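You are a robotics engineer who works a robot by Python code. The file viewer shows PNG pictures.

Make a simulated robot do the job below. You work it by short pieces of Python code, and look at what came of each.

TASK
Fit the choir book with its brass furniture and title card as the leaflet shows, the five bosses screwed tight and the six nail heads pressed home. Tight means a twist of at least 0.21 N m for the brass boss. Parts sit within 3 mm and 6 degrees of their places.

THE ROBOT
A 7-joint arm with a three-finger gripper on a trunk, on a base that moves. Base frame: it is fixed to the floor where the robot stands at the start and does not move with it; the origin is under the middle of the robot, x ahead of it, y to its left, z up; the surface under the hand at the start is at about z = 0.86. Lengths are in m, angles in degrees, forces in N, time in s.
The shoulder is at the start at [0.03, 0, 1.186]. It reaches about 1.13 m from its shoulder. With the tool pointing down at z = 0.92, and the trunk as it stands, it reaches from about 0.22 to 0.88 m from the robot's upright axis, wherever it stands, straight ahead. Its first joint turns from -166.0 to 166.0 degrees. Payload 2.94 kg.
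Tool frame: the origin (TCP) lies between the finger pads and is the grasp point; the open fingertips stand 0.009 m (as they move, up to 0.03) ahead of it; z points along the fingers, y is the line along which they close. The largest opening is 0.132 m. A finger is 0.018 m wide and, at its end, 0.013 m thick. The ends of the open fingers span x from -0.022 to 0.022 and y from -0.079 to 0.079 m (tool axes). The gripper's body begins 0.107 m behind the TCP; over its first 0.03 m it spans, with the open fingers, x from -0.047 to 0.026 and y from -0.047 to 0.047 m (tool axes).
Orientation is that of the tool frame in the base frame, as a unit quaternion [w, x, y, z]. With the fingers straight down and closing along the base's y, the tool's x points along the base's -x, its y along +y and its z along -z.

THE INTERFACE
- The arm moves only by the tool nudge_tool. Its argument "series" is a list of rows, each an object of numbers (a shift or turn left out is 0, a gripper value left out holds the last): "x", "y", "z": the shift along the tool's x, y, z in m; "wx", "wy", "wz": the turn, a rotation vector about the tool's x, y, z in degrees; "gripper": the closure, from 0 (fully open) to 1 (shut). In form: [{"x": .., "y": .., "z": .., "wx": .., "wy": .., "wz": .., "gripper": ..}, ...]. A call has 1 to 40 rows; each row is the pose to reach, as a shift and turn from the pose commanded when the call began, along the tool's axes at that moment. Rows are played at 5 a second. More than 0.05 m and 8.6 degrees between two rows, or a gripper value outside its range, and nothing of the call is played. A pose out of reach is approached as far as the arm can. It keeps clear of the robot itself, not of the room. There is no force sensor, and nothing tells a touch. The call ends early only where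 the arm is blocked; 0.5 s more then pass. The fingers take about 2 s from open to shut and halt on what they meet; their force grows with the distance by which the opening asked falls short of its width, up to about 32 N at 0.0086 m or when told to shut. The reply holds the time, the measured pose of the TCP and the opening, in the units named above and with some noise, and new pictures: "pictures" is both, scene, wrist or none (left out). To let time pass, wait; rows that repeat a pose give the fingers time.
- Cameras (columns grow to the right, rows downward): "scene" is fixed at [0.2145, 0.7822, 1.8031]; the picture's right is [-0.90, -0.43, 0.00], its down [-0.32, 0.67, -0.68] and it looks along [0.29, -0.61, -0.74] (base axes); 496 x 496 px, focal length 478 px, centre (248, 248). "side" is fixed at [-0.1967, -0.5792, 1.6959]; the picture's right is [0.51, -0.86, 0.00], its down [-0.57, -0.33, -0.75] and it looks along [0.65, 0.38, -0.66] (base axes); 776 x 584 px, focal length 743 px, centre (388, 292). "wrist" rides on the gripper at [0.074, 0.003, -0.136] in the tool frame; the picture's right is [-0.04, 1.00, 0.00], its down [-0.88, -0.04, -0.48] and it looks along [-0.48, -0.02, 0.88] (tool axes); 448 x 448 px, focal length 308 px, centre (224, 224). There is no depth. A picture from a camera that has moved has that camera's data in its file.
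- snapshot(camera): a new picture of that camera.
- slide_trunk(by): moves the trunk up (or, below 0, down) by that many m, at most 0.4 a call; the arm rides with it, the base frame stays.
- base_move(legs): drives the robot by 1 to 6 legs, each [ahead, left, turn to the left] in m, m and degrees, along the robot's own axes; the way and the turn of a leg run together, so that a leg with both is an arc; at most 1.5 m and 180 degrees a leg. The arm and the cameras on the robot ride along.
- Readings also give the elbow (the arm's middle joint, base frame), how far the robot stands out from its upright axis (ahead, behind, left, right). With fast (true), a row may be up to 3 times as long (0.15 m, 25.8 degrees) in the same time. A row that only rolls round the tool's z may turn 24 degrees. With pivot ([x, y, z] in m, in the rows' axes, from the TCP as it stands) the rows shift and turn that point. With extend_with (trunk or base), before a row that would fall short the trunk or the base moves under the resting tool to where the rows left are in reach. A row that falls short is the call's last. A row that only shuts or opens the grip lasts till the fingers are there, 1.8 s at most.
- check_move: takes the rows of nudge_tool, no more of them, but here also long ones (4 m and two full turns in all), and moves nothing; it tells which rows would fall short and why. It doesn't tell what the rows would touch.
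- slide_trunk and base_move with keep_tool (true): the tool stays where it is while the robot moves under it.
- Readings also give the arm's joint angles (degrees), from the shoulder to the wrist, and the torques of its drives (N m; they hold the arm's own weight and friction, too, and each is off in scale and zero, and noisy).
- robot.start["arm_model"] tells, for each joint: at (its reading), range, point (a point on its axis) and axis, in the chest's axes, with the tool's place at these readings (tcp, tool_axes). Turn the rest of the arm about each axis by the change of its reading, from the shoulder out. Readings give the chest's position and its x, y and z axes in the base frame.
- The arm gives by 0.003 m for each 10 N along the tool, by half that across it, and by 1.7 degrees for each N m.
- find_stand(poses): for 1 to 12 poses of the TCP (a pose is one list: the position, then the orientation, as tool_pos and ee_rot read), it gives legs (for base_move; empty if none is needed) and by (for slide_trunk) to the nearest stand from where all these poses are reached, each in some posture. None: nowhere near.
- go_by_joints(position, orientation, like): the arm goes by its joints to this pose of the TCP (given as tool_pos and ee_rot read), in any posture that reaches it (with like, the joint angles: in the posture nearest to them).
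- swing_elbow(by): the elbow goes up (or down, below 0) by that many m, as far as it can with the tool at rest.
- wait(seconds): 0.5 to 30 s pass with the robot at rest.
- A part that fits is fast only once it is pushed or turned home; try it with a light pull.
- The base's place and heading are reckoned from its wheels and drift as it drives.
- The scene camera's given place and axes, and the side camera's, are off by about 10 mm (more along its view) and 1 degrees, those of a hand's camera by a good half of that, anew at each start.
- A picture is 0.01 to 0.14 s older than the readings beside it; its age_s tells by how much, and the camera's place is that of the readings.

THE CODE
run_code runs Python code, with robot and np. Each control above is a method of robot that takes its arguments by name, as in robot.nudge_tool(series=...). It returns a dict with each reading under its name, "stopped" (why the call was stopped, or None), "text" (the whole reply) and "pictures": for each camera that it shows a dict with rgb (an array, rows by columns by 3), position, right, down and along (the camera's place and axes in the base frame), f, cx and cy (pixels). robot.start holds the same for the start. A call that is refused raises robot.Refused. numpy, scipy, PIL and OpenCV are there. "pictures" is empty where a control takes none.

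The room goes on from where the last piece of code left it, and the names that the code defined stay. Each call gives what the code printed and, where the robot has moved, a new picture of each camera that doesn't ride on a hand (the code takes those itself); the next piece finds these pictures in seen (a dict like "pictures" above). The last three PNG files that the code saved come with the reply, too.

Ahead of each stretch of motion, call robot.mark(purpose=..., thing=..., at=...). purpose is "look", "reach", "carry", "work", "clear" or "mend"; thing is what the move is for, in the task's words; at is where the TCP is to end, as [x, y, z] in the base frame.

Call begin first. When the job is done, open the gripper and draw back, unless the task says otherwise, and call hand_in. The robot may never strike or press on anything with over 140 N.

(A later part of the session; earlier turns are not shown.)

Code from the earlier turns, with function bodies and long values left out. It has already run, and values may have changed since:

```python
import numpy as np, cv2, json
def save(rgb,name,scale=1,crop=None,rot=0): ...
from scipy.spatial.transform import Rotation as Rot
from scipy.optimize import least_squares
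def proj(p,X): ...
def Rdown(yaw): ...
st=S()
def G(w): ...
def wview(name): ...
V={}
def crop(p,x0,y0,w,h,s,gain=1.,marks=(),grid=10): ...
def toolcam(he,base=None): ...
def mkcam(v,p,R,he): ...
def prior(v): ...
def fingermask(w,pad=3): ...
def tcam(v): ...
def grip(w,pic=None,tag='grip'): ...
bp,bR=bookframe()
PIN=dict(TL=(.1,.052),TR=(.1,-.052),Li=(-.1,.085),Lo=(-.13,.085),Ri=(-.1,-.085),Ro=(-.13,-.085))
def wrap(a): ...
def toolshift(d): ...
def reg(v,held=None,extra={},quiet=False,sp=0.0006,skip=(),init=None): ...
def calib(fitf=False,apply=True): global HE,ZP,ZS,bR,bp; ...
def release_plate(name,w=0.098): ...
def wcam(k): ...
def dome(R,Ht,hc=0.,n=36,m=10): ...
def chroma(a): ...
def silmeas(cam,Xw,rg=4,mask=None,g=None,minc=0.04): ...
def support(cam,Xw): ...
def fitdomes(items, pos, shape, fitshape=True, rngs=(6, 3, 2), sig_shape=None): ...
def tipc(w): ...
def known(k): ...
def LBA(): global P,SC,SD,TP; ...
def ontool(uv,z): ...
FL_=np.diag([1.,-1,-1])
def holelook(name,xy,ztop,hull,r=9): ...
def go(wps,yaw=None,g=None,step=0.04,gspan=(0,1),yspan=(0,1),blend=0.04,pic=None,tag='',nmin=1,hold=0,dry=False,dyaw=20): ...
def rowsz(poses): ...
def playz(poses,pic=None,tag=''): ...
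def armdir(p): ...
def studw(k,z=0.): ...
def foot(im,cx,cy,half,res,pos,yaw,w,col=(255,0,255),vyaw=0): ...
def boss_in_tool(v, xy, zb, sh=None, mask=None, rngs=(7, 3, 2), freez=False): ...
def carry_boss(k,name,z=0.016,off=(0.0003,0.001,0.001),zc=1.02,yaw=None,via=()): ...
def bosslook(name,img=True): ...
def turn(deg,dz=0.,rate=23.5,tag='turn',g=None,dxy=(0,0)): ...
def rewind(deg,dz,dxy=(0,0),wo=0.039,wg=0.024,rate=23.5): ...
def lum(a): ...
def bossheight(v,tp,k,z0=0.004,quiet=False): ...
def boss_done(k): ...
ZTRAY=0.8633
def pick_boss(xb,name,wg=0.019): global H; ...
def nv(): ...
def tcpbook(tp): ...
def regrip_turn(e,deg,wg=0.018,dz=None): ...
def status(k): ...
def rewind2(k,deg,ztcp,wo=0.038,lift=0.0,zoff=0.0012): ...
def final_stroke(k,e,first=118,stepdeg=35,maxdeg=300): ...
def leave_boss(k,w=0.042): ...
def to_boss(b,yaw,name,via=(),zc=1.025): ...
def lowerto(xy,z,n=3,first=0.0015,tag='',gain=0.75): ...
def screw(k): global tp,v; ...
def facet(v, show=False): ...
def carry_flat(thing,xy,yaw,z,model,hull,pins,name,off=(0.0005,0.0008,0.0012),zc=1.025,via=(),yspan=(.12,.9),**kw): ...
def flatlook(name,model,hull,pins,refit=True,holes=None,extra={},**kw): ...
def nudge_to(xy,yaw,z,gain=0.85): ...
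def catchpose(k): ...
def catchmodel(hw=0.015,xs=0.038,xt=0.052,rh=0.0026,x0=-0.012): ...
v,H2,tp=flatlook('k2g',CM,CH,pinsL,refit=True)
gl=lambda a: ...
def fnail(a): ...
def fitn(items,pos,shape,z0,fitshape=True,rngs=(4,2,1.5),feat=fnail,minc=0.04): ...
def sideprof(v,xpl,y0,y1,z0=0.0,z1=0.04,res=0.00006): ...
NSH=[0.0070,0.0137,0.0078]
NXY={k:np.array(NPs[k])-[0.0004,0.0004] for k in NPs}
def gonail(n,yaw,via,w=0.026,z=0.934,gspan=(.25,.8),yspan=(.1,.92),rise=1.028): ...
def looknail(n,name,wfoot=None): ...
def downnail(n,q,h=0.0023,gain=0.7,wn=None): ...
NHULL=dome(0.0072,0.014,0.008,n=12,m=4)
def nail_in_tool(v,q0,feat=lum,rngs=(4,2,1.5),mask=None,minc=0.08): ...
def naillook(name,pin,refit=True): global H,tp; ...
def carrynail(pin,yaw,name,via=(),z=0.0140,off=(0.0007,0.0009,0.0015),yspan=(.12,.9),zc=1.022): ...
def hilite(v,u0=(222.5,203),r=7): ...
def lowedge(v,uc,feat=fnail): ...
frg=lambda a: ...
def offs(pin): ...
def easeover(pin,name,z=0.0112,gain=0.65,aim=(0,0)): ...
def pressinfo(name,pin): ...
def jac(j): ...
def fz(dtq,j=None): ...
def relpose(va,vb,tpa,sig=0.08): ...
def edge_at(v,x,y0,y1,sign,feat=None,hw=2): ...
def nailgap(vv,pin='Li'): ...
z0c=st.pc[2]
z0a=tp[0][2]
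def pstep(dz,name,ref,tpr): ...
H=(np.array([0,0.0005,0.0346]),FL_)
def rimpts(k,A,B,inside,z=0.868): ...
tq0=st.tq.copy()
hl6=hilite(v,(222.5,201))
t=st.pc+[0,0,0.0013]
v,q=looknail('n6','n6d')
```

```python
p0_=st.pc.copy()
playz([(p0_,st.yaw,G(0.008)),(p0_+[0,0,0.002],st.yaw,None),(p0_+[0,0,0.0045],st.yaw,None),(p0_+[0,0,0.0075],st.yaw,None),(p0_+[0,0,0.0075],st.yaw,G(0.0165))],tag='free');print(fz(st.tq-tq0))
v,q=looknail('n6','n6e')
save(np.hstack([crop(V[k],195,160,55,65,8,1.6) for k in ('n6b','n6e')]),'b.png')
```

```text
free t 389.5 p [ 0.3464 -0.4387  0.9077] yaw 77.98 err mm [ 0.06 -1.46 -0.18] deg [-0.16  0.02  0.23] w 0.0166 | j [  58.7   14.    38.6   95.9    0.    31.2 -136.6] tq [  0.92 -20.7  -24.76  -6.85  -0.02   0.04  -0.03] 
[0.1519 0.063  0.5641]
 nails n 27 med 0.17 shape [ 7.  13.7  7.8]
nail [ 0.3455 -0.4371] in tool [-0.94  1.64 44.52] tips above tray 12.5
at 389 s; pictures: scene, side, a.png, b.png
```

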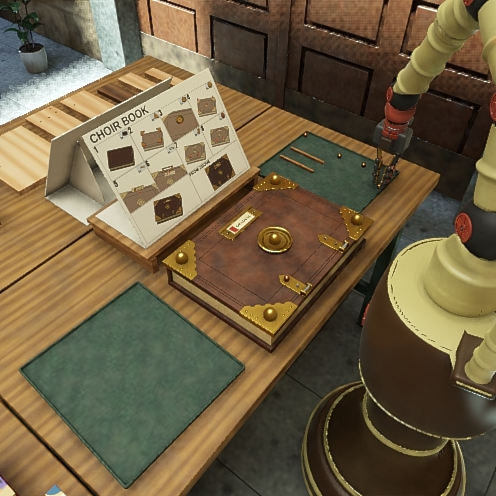

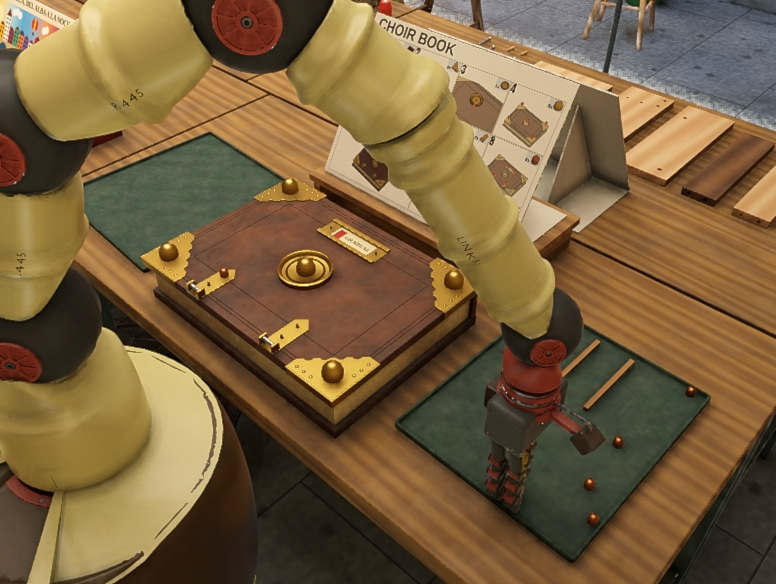

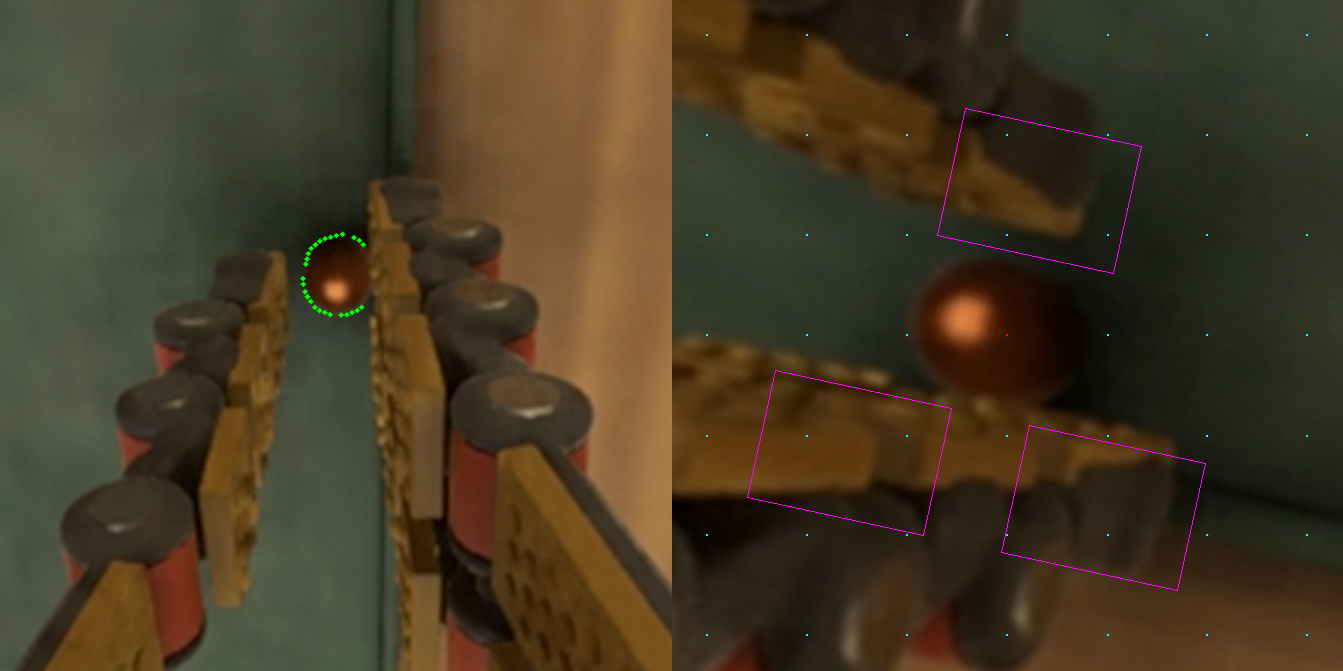

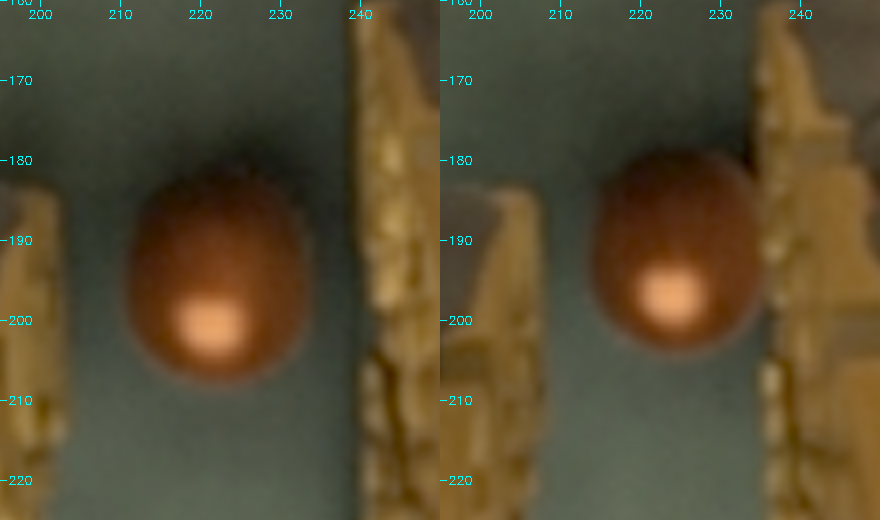

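```python
tq0=st.tq.copy()
a=toolshift([-0.0005,0.0005,0.0030]);b=toolshift([-0.0005,0.0005,0.0060]);dy=st.Rc@np.array([0,-0.0155,0])
robot.mark(purpose='mend',thing='nail head',at=[float(x) for x in b+dy])
playz([(a,st.yaw,None),(b,st.yaw,None)]+[(b+dy*f,st.yaw,None) for f in (0.15,0.4,0.65,0.88,1.0)],tag='slide');print(fz(st.tq-tq0))
NXY['n6']=(prior(wview('tmp'))[0]+st.Rc@np.array([-0.0004,0.0026,0]))[:2]
v,q=looknail('n6','n6f')
save(np.hstack([crop(V[k],195,160,55,65,8,1.6) for k in ('n6b','n6f')]),'b.png')
```

```text
slide t 391.2 p [ 0.3626 -0.4395  0.9047] yaw 77.98 err mm [1.49 0.43 2.82] deg [-0.07  0.09  0.23] w 0.0166 | j [  57.3   15.6   38.3   94.2   -0.2   31.6 -135.1] tq [  0.5  -20.38 -25.04  -7.18   0.07  -0.04  -0.09] 
[ 0.777  -0.0884 -0.2568]
 nails n 23 med 0.11 shape [ 7.  13.7  7.8]
nail [ 0.3585 -0.438 ] in tool [-1.14  4.   41.17] tips above tray 9.1
at 391 s; pictures: scene, side, a.png, b.png
```

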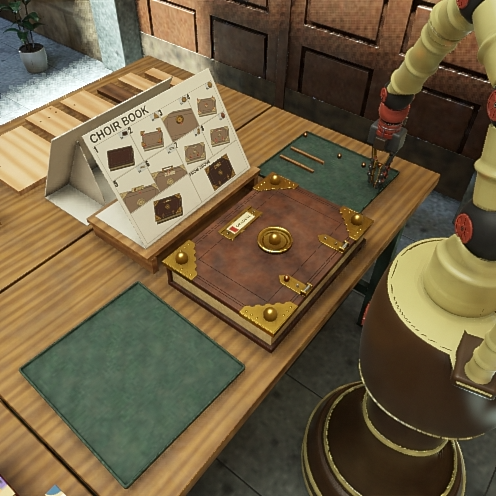

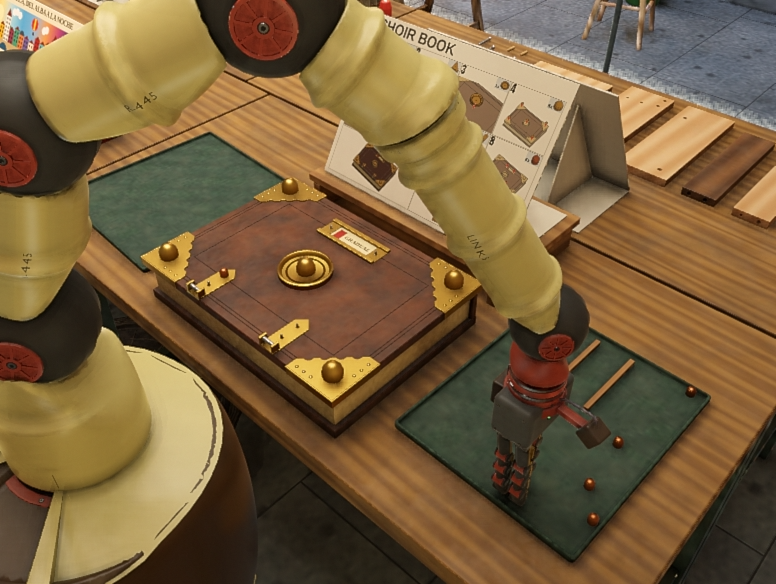

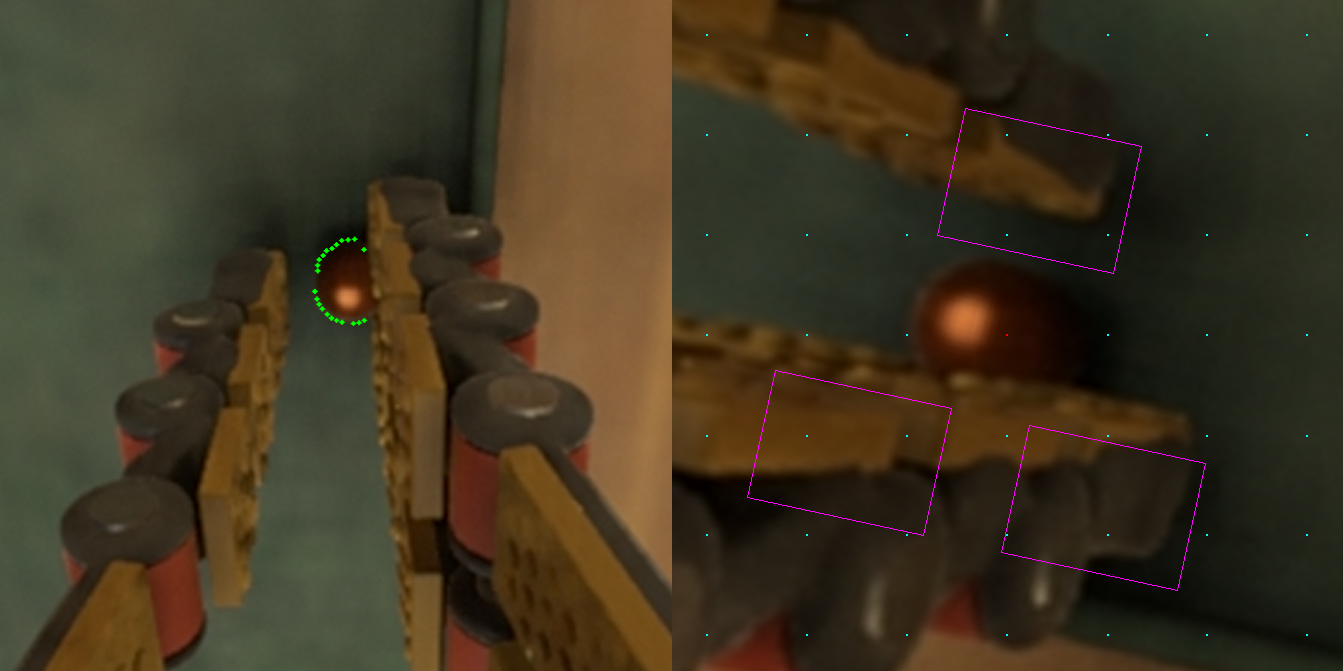

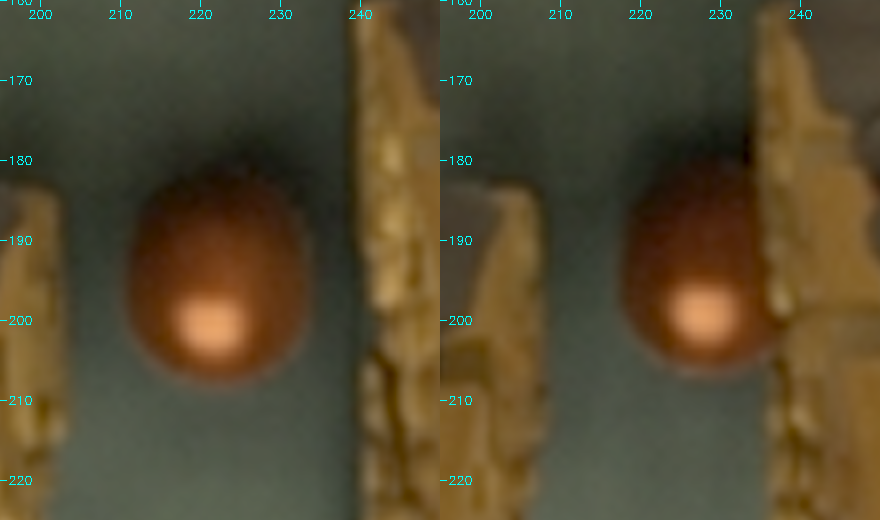

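```python
a=toolshift([-0.0007,0.0026,0.001]);b=a.copy();b[2]=0.8962
robot.mark(purpose='reach',thing='nail head',at=[float(x) for x in b])
playz([(a,st.yaw,None),((a+b)/2,st.yaw,None),(b,st.yaw,None)]);print(fz(st.tq-tq0))
v,q=looknail('n6','n6g')
```

```text
t 392.8 p [ 0.358  -0.4375  0.8976] yaw 77.98 err mm [-0.71  1.19  1.4 ] deg [-0.16  0.02  0.23] w 0.0166 | j [  57.6   15.6   38.9   94.7    0.    30.5 -135.5] tq [  1.25 -20.97 -24.74  -6.8    0.01   0.05  -0.06] 
[-0.0293  0.1458  0.2881]
 nails n 30 med 0.24 shape [ 7.  13.7  7.8]
nail [ 0.3577 -0.4388] in tool [ 0.46 -0.29 34.59] tips above tray 2.5
at 393 s; pictures: scene, side, a.png
```

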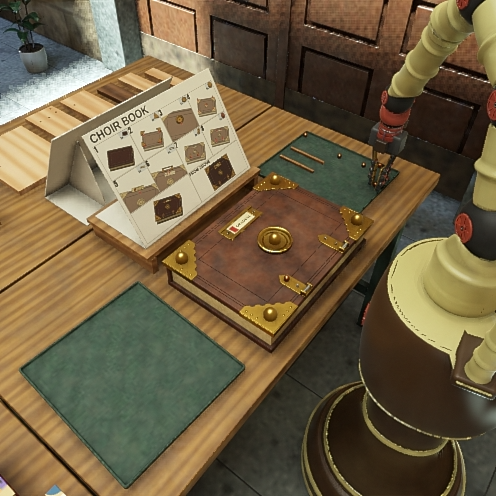

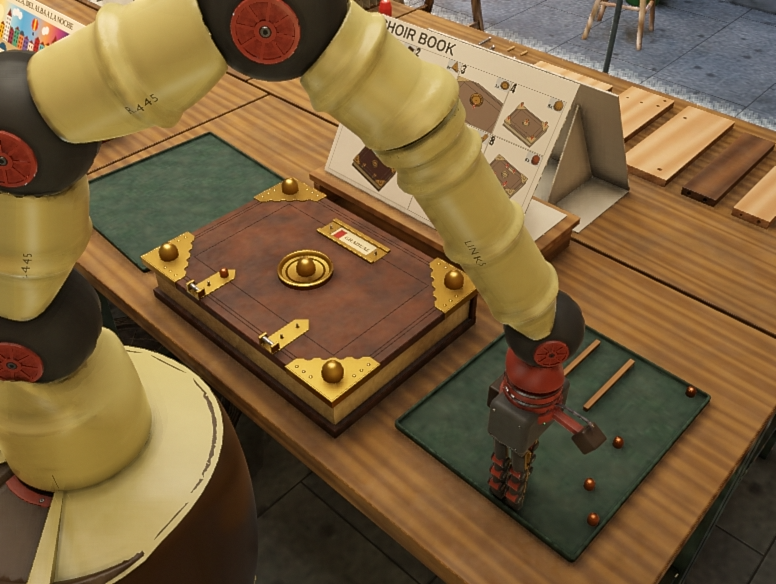

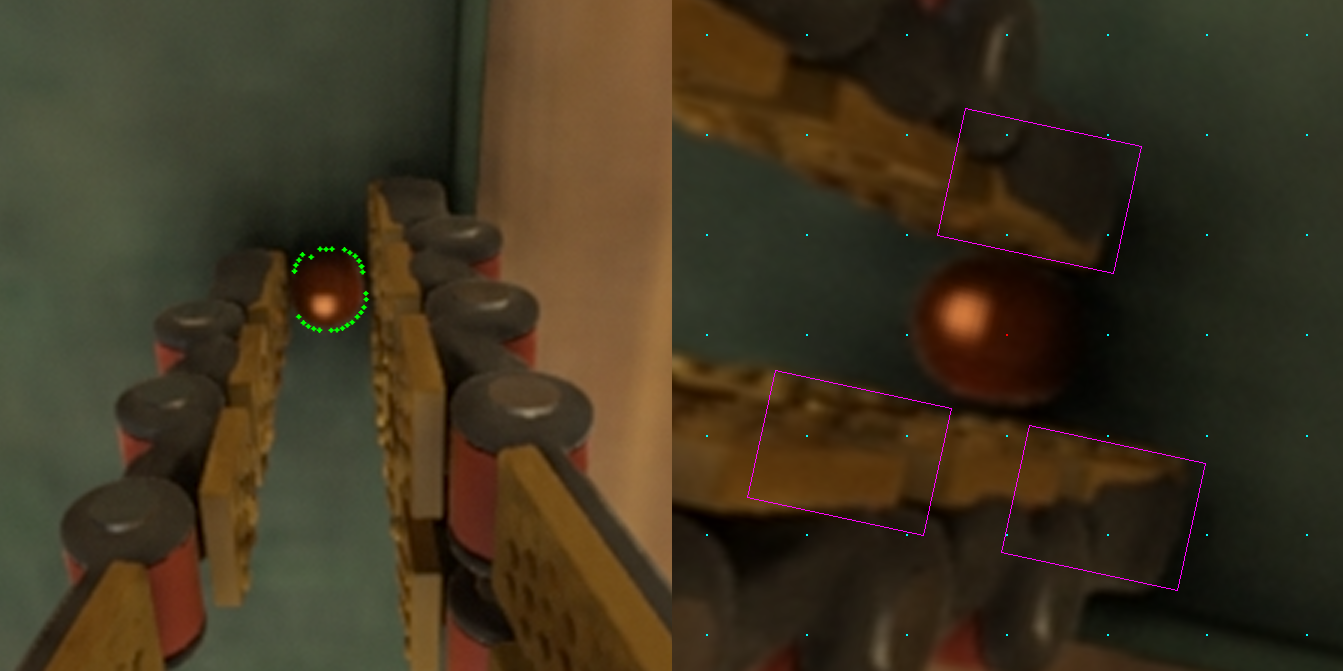

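```python
def closenail(n,q,shift=None):
    global H
    v0=V[n+'_pre']=wview(n+'_pre');h0=hilite(v0,proj(toolcam(HE),q-[0,0,NSH[1]])+[-0.2,-1.2]);l0=lowedge(v0,h0)
    if shift is None: grip(0.0)
    else:
        t=toolshift(shift);playz([(t,st.yaw,None),(t,st.yaw,1.0)],tag='grip')
    v=wview(n+'_held');h1=hilite(v,(222.5,h0[1]));l1=lowedge(v,h1)
    p0,R0=prior(v0);p1,R1=prior(v);z=q[2]+(0 if shift is None else -shift[2])
    top0=q-[0,0,0.011];u=proj(toolcam(HE),top0)+[h1[0]-h0[0],(h1[1]-h0[1]+l1-l0)/2];x=ontool(u,z-0.011)
    H=(np.array([x[0],x[1],z]),FL_);print('hl',h0,h1,'low',l0,l1,'H',np.round(H[0]*1000,2),'z by pose %.2f'%((R1.T@(np.r_[p1[:2],ZTRAY]-p1))[2]*1000),'w',st.w)
    save(np.hstack([crop(vv,195,160,55,65,8,1.6) for vv in (v0,v)]),'a.png')
    return 0.0122<st.w<0.0137
def carrynail(pin,yaw,name,via=(),z=0.0135,off=(0.0009,0.0005,0.0008),yspan=(.12,.9),zc=1.022):
    t=bp+bR@[*PIN[pin],z]-Rdown(yaw)@H[0]-off
    robot.mark(purpose='carry',thing='nail head',at=[float(t[0]),float(t[1]),float(bp[2]+0.037)])
    go([np.r_[st.pc[:2],zc+0.008]]+list(via)+[np.r_[t[:2],zc],t],yaw=yaw,step=0.044,blend=0.03,yspan=yspan,dyaw=8.3)
    v,pb=naillook(name,pin,refit=False);print('hl',hilite(v,proj(toolcam(HE),H[0]-[0,0,NSH[1]])+[-0.5,-1.4]));return v,pb
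if closenail('n6',q): v,pb=carrynail('Ri',77.75,'n6h')
```

```text
grip t 394.4 p [ 0.3581 -0.4378  0.8983] yaw 77.98 err mm [-0.61  0.89  2.1 ] deg [-0.16  0.02  0.23] w 0.0122 | j [  57.5   15.5   38.8   94.7   -0.1   30.6 -135.4] tq [  0.69 -20.41 -25.21  -7.04   0.     0.19  -0.12] 
hl [220.01 202.07] [222.5741 205.5245] low 210.27004631900834 213.4744523105392 H [-1.66  1.07 34.59] z by pose 35.24 w 0.0122
at 394 s; pictures: scene, side, a.png
```

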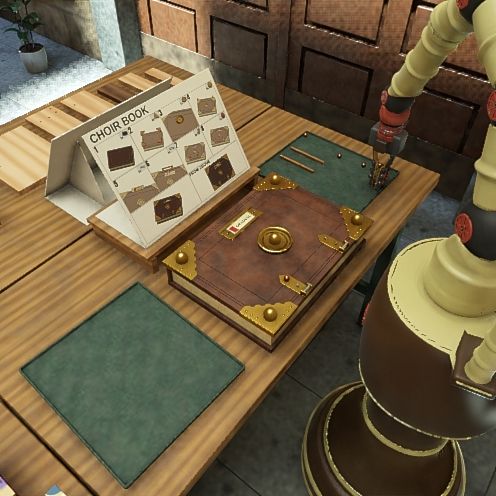

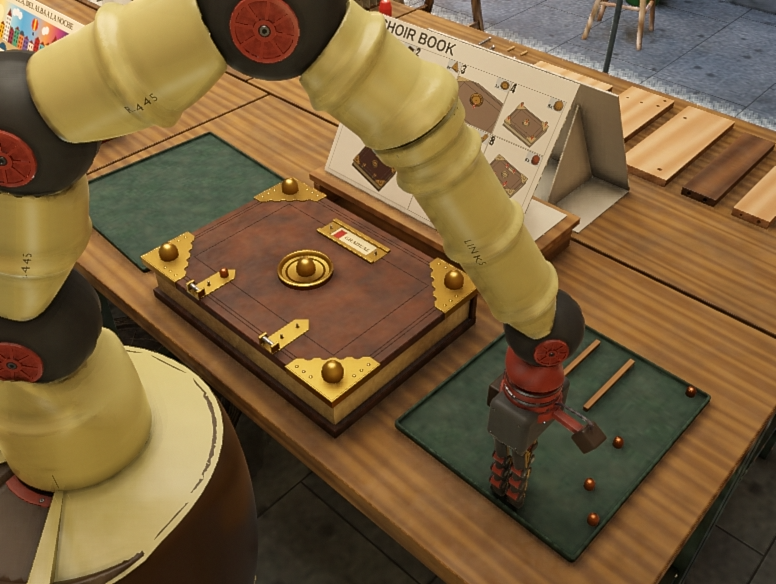

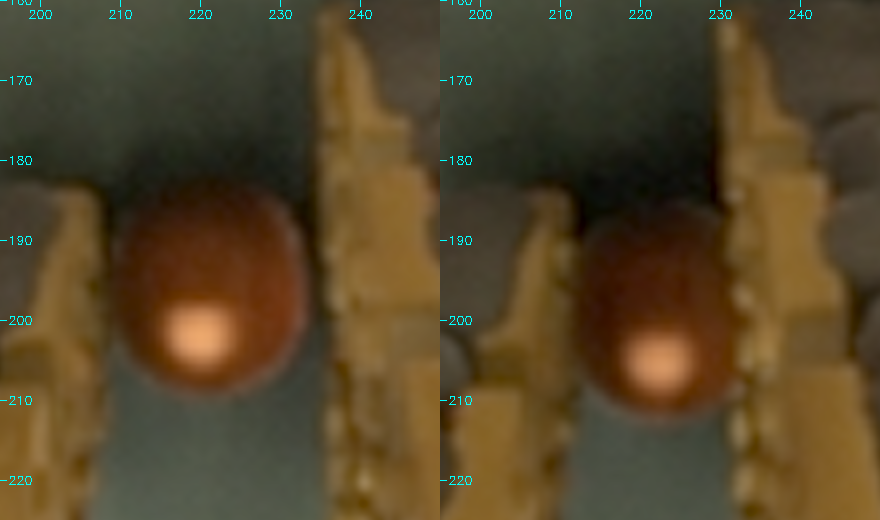

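```python
tc_=toolcam(HE)
for k,q0 in (('n1c',(-1.0,0.66,34.69)),('n6b',(-0.47,0.1,38.06)),('n6e',(-0.94,1.64,44.52)),('n6f',(-1.14,4.0,41.17)),('n6g',(0.46,-0.29,34.59)),('n6_held',(-1.66,1.07,34.59)),('n1d',(-0.9,0.5,34.6))):
    q0=np.array(q0)/1000;top=proj(tc_,q0-[0,0,NSH[1]]);u=hilite(V[k],top+[-0.5,-1.2]);U=proj(tc_,dome(*NSH)*[1,1,-1]+q0)
    print(k,'hl-top',np.round(u-top,2),'low-model %.2f'%(lowedge(V[k],u)-U[:,1].max()),'model top edge %.1f'%U[:,1].min())
def enh(vv,x0=200,y0=172,w=45,h=48,s=9.5):
    a=np.asarray(vv['rgb']).astype(np.float32);r=np.clip((np.log(a[...,0]+4)-np.log(a[...,1]+4)+0.35)*170,0,255)
    return np.vstack([crop(vv,x0,y0,w,h,s,2.4),crop(dict(rgb=np.dstack([r]*3)),x0,y0,w,h,s,1)])
save(np.hstack([enh(V[k]) for k in ('n1d','n6g','n6_held')]),'a.png')
```

```text
n1c hl-top [-0.2  -1.19] low-model -0.19 model top edge 184.4
n6b hl-top [-0.7  -0.97] low-model -0.18 model top edge 181.6
n6e hl-top [-1.03 -0.79] low-model -0.15 model top edge 178.4
n6f hl-top [-1.24 -1.04] low-model -0.03 model top edge 180.5
n6g hl-top [-1.41 -0.84] low-model -0.21 model top edge 182.2
n6_held hl-top [-1.45 -0.74] low-model -0.19 model top edge 185.5
n1d hl-top [-0.16 -1.09] low-model -0.25 model top edge 184.3
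at 394 s; pictures: a.png
```

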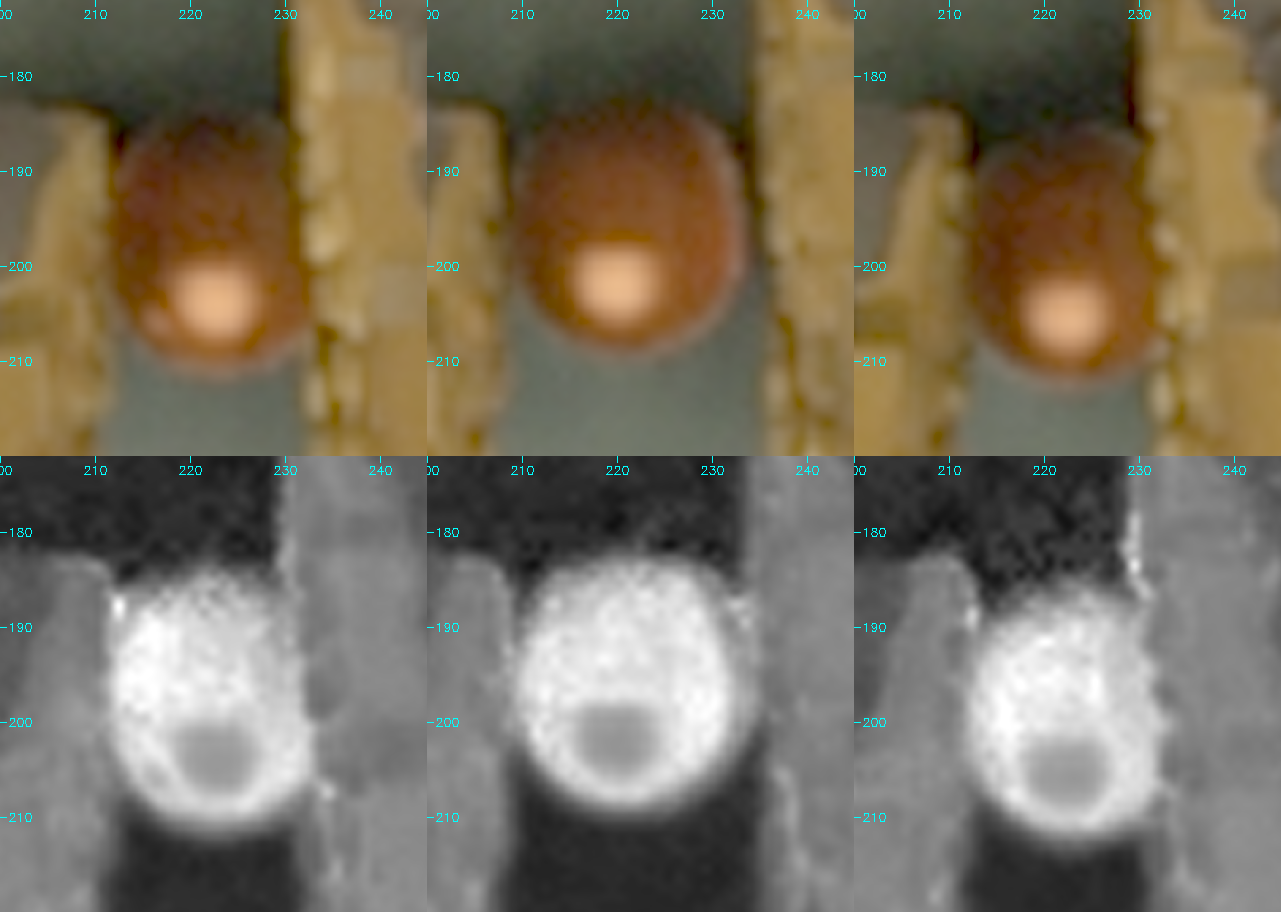

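```python
H=(np.array([-0.0017,0.00065,0.0349]),FL_)
v,pb=carrynail('Ri',77.75,'n6h')
save(np.hstack([crop(V[k],195,160,55,65,8,1.8) for k in ('n1f','n6h','n6_held')]),'a.png')
```

```text
t 398.1 p [ 0.4021 -0.0747  0.9932] yaw 77.82 err mm [ 0.49 -0.34  2.35] deg [0.   0.   0.07] w 0.0122 | j [ 13.1 -14.4  39.4 123.3   0.   31.6 -91. ] tq [  0.91  -9.53 -19.86  -7.23  -0.08   0.22   0.05] 
 reg n6h n 185 med 0.11 {} -prior [ 0.02 -0.37 -0.43] [-0.03  0.03 -0.  ] sd [0.09 0.1  0.3 ] -cmd [ 1.09 -0.66  1.93]
nail base - pin (book) mm [ 0.4  -1.1  14.63]
hl [222.5608 205.5741]
at 398 s; pictures: scene, side, b.png, a.png
```

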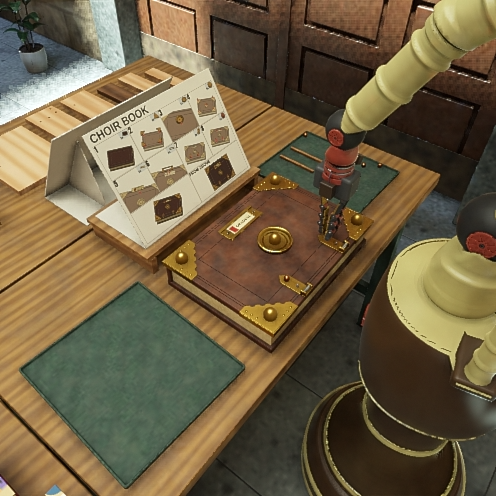

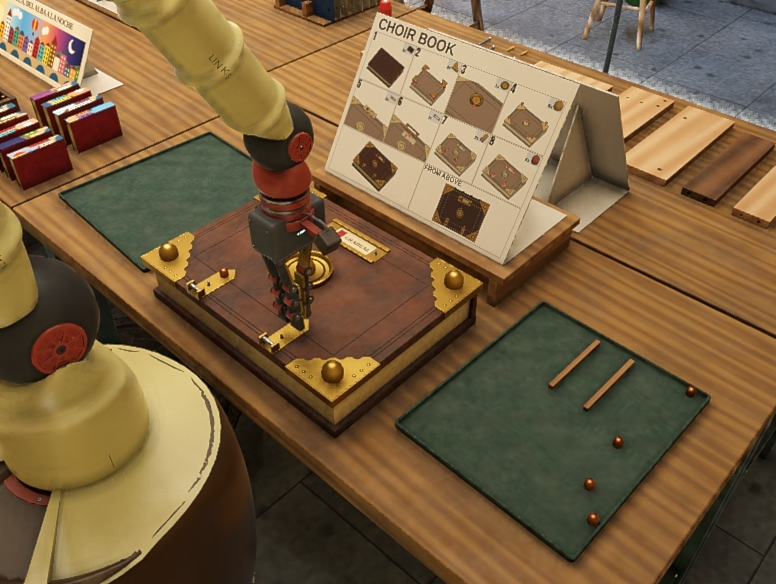

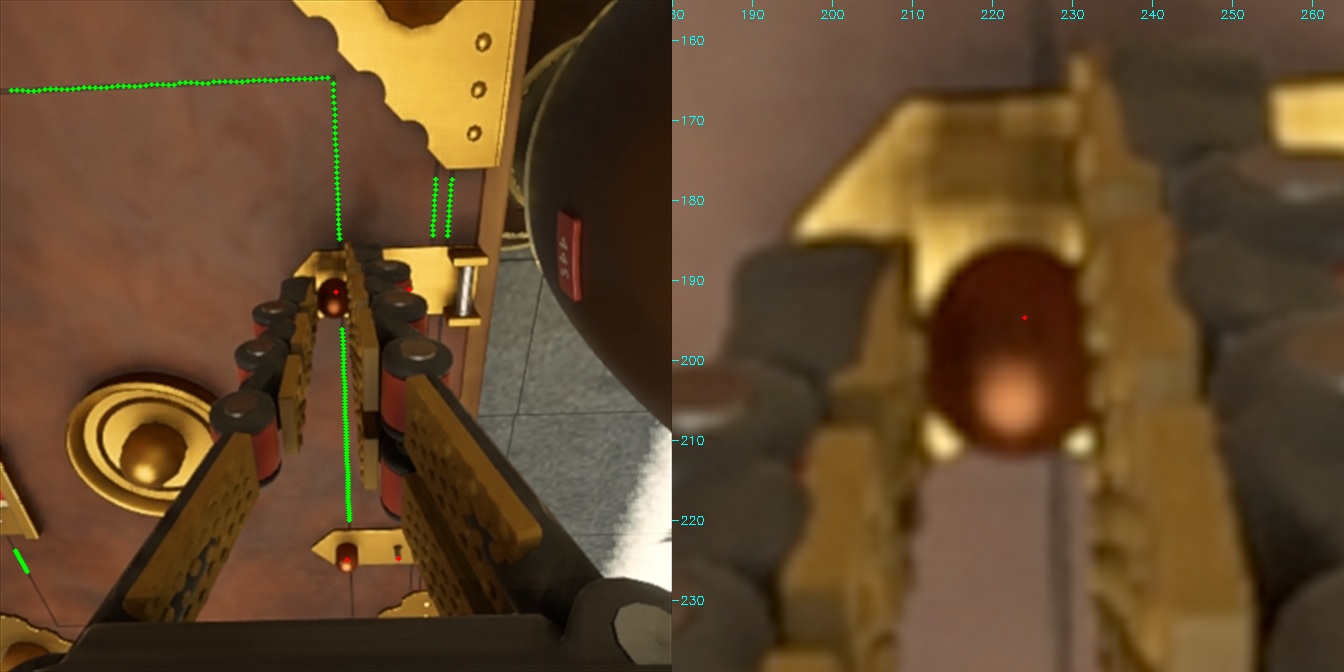

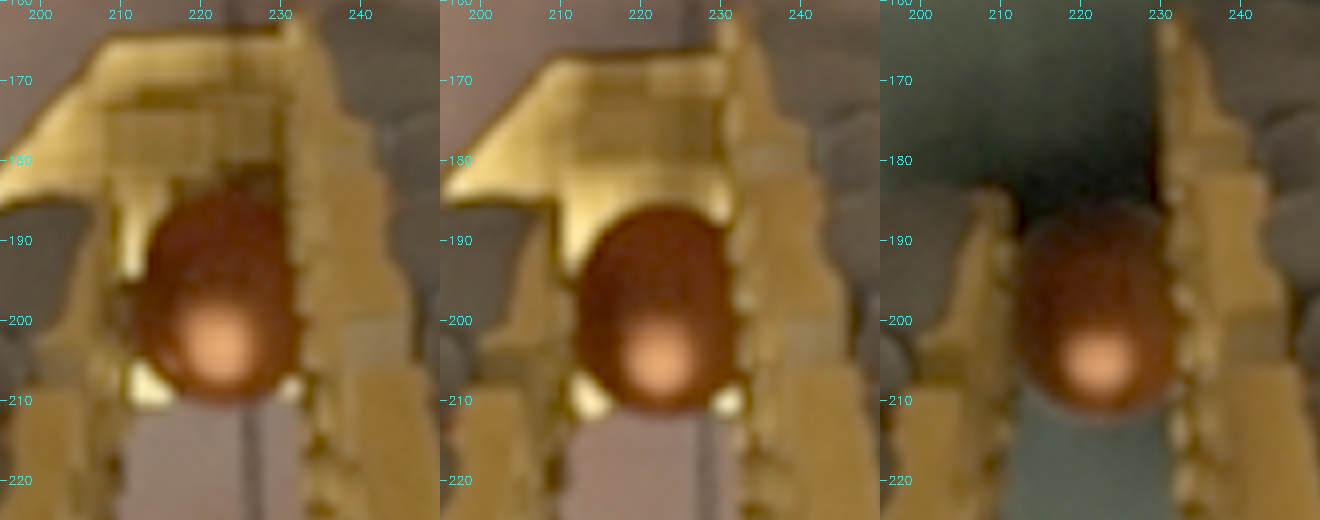

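```python
flin=lambda a: -(np.asarray(a).astype(np.float32)@np.array([0.3,0.6,0.1],np.float32))/100
def nailfit5(v,q0,sh,tilt=True,fit_sh=False,mask=None,minc=0.12,sgt=4.):
    tc=tcam(v);m=fingermask(v['w'],0) if mask is None else mask;x=np.r_[q0[:2]*1000,0,0,np.array(sh)*1000]
    def mod(x): return (dome(*(x[4:]/1000),n=72,m=16)*[1,1,-1])@Rot.from_rotvec(np.radians([x[2],x[3],0])).as_matrix().T+[x[0]/1000,x[1]/1000,q0[2]]
    fr=[0,1]+([2,3] if tilt else [])+([4,5,6] if fit_sh else [])
    for rg in (3,2,1.5):
        ok,h,e=silmeas(tc,mod(x),rg,m,g=flin(v['rgb']),minc=minc)
        def res(y): z=x.copy();z[fr]=y;return np.r_[(support(tc,mod(z))-h)[ok]/.25,z[2:4]/sgt,(z[4:]-np.array(sh)*1000)/1.]
        so=least_squares(res,x[fr]+1e-3,loss='soft_l1',diff_step=None,jac=lambda y:np.stack([(res(y+0.02*d)-res(y-0.02*d))/0.04 for d in np.eye(len(y))],1));x[fr]=so.x
    print(' ',v['name'],'base xy',np.round(x[:2],2),'tilt',np.round(x[2:4],1),'shape',np.round(x[4:],2),'n',ok.sum(),'med %.2f'%(np.median(np.abs(so.fun[:ok.sum()]))*.25))
    hull=cv2.convexHull(proj(tc,mod(x)).astype(np.float32))[:,0]
    return x,[(*q,(0,255,0)) for q in e[ok]]+[(*q,(255,0,0)) for q in hull[::3]]
vv=V['n1s'];tps=reg(vv,NHULL@FL_.T+[0,0,0.035],quiet=True);qs=tps[1].T@(bp+bR@[*PIN['Li'],0.0024]-tps[0]);print('pin axis in tool',qs*1000)
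x,d1=nailfit5(vv,qs,NSH,tilt=False,fit_sh=True);NS2=list(x[4:]/1000)
x,d2=nailfit5(V['n6h'],H[0],NS2);x2,_=nailfit5(V['n6h'],H[0],NS2,tilt=False)
x3,d3=nailfit5(V['n1l'],np.array([-0.0008,0.0005,0.031]),NS2)
save(np.hstack([crop(V[k],200,172,45,48,9.5,1.5,d) for k,d in (('n1s',d1),('n6h',d2),('n1l',d3))]),'a.png')
```

```text
pin axis in tool [ 0.6946  0.6615 35.0544]
  n1s base xy [3.1  0.73] tilt [0. 0.] shape [ 6.21 13.7  14.92] n 34 med 0.14
  n6h base xy [-1.08  0.25] tilt [ 3.1 -9.7] shape [ 6.21 13.7  14.92] n 25 med 0.08
  n6h base xy [-0.82  0.4 ] tilt [0. 0.] shape [ 6.21 13.7  14.92] n 14 med 0.05
  n1l base xy [-0.47  0.33] tilt [  1.7 -10.2] shape [ 6.21 13.7  14.92] n 25 med 0.14
at 398 s; pictures: a.png
```

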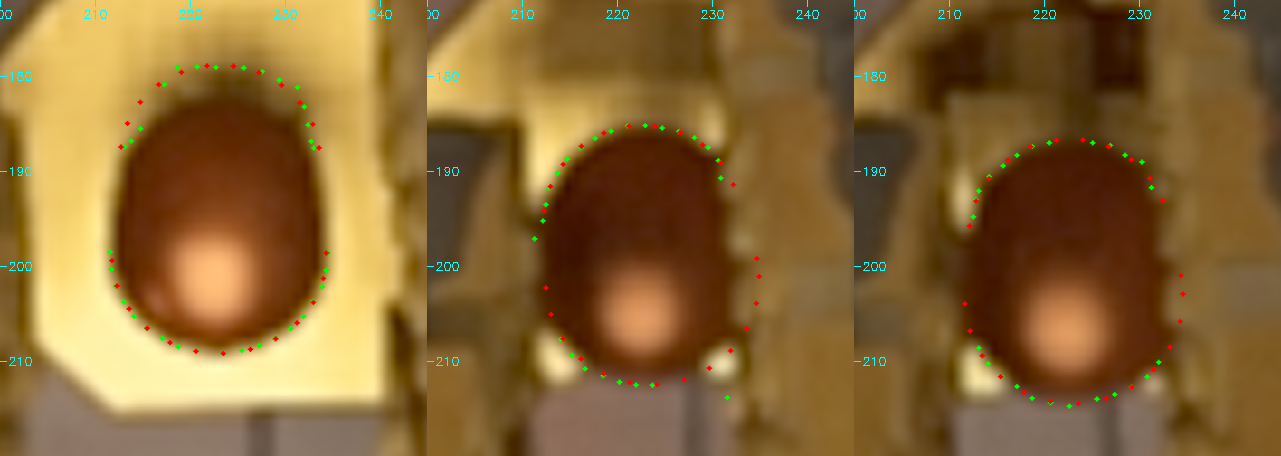

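```python
H=(np.array([-0.0009,0.00045,0.0349]),FL_);print(offs('Ri')*1000)
v,pb=easeover('Ri','n6i',z=0.0122,gain=0.7,aim=(-0.0001,0))
```

```text
[ 0.6039 -1.9022 14.6317]
d [-0.2   1.41 -2.43]
 t 399.1 p [ 0.4007 -0.072   0.9898] yaw 77.82 err mm [-0.71  0.96  1.38] deg [-0.16  0.02  0.07] w 0.0122 | j [ 12.8 -14.3  39.7 123.5   0.   31.1 -90.6] tq [  1.03  -9.73 -19.69  -7.14  -0.03   0.19  -0.01] 
 reg n6i n 184 med 0.19 {} -prior [ 0.18 -0.76 -0.31] [-0.02  0.    0.  ] sd [0.09 0.1  0.3 ] -cmd [0.48 0.09 1.58]
nail base - pin (book) mm [-0.63 -0.04 11.85]
at 399 s; pictures: scene, side, b.png
```

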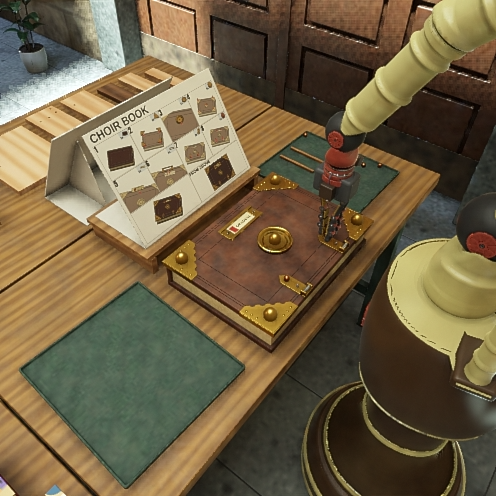

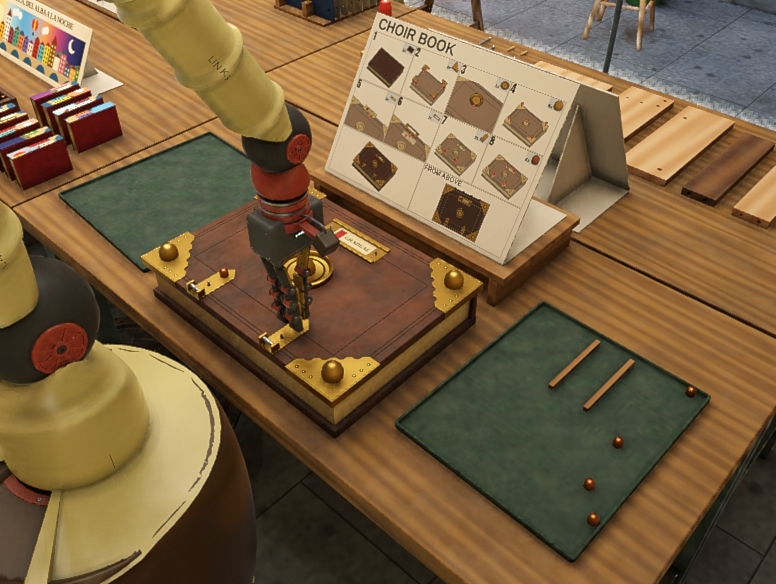

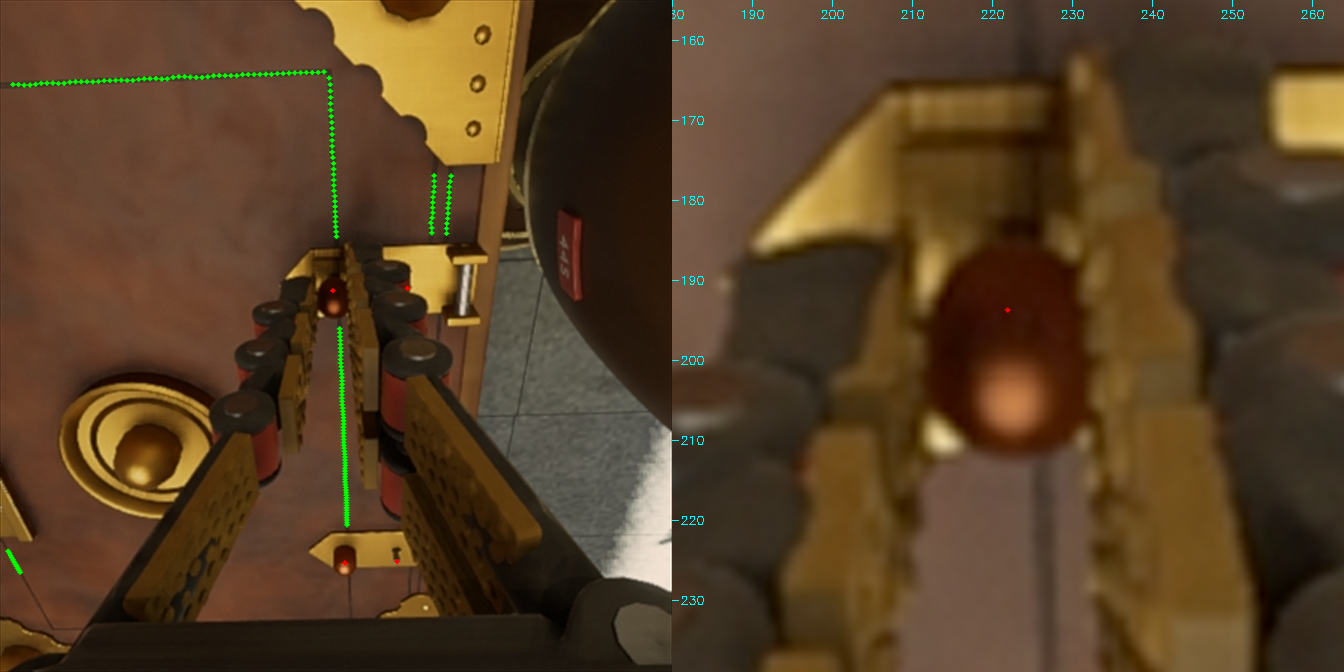

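```python
def nailgap(vv,pin,zp=0.0024,verbose=True):
    tpk=reg(vv,NHULL@H[1].T+H[0],quiet=True);c=mkcam(vv,*tpk,HE)
    zs=np.arange(-0.003,0.012,0.00005);D=dome(*NSH,n=72,m=30);U=[proj(c,(D+[*PIN[pin],z])@bR.T+bp) for z in zs];vm=np.array([u[:,1].max() for u in U])
    i0=np.argmin(np.abs(zs-zp));uc=U[i0][U[i0][:,1].argmax()];lo=edge_at(vv,uc[0],uc[1]-2.8,uc[1]+2.5,1)
    z=np.interp(lo,vm,zs);print(' ',vv['name'],'low %.2f'%lo,'z if on axis %.2f'%(z*1000),'tcp-pin',np.round((tcpbook(tpk)-[*PIN[pin],0])*1000,2));return z
def enter(pin,name,gain=0.4,z=0.0060):
    global tq0,z0c,z0a
    tq0=st.tq.copy();e=offs(pin);d=bR@np.r_[-gain*e[:2],0];a=st.pc+d+[0,0,-0.001];t=st.pc+d+[0,0,z-e[2]]
    playz([(a,st.yaw,None),((a+t)/2,st.yaw,None),(t,st.yaw,None)])
    v,pb=naillook(name,pin,refit=False);F=fz(st.tq-tq0);print('F',np.round(F,1),'hl',hilite(v,proj(toolcam(HE),H[0]-[0,0,NSH[1]])+[-0.5,-1]));z0c=st.pc[2];z0a=tp[0][2]
    return pb,F
def presshome(pin,name,over=0.0078,zp=0.0024):
    e=offs(pin);robot.mark(purpose='work',thing='nail head',at=[float(st.pc[0]),float(st.pc[1]),float(bp[2]+zp+H[0][2])])
    go([st.pc+[0,0,zp-e[2]-over]],step=0.0035)
    v,pb=pressinfo(name,pin);F=fz(st.tq-tq0);print('F',np.round(F,1));nailgap(v,pin,zp);return pb,F
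pb,F=enter('Ri','n6j')
if pb[2]<0.0075 and F[2]>-3: pb,F=presshome('Ri','n6k')
save(np.hstack([crop(V[k],195,160,55,65,8,1.6) for k in ('n6j','n6k') if k in V]),'a.png')
```

```text
t 400.1 p [ 0.4024 -0.0729  0.9831] yaw 77.82 err mm [0.74 0.09 0.53] deg [-0.16  0.02  0.07] w 0.0122 | j [ 12.9 -13.7  40.2 123.3  -0.1  30.1 -90.7] tq [  0.91 -10.4  -19.56  -6.56  -0.04   0.12  -0.07] 
 reg n6j n 174 med 0.11 {} -prior [-0.2  -0.12  0.22] [ 0.   -0.01 -0.01] sd [0.08 0.09 0.32] -cmd [ 0.72 -0.46  1.03]
nail base - pin (book) mm [ 0.03 -0.51  5.45]
F [-0.4  0.1  0. ] hl [222.7208 205.2494]
 t 401.1 p [ 0.4021 -0.0722  0.9792] yaw 77.82 err mm [0.44 0.79 7.48] deg [-0.27 -0.22  0.07] w 0.0122 | j [ 12.8 -13.3  40.7 123.    0.   29.2 -90.6] tq [  1.39  -6.   -13.26  -4.5   -0.1    0.03  -0.09] 
 reg n6k n 169 med 0.11 {} -prior [ 0.22 -0.05 -0.02] [ 0.   -0.    0.03] sd [0.08 0.09 0.39] -cmd [0.86 0.45 7.45]
nail base - pin (book) mm [0.08 0.4  1.02]
lag mm 6.42 -> 21.4 N hl [222.6783 205.3038] low 211.95376677005922 dtq [ 0.36  3.73  6.43  2.64 -0.07 -0.16 -0.08] w 0.0122
F [  0.9  -0.7 -15.2]
  n6k low 212.27 z if on axis 1.81 tcp-pin [ 0.36 -0.42 35.92]
at 401 s; pictures: scene, side, b.png, a.png
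```

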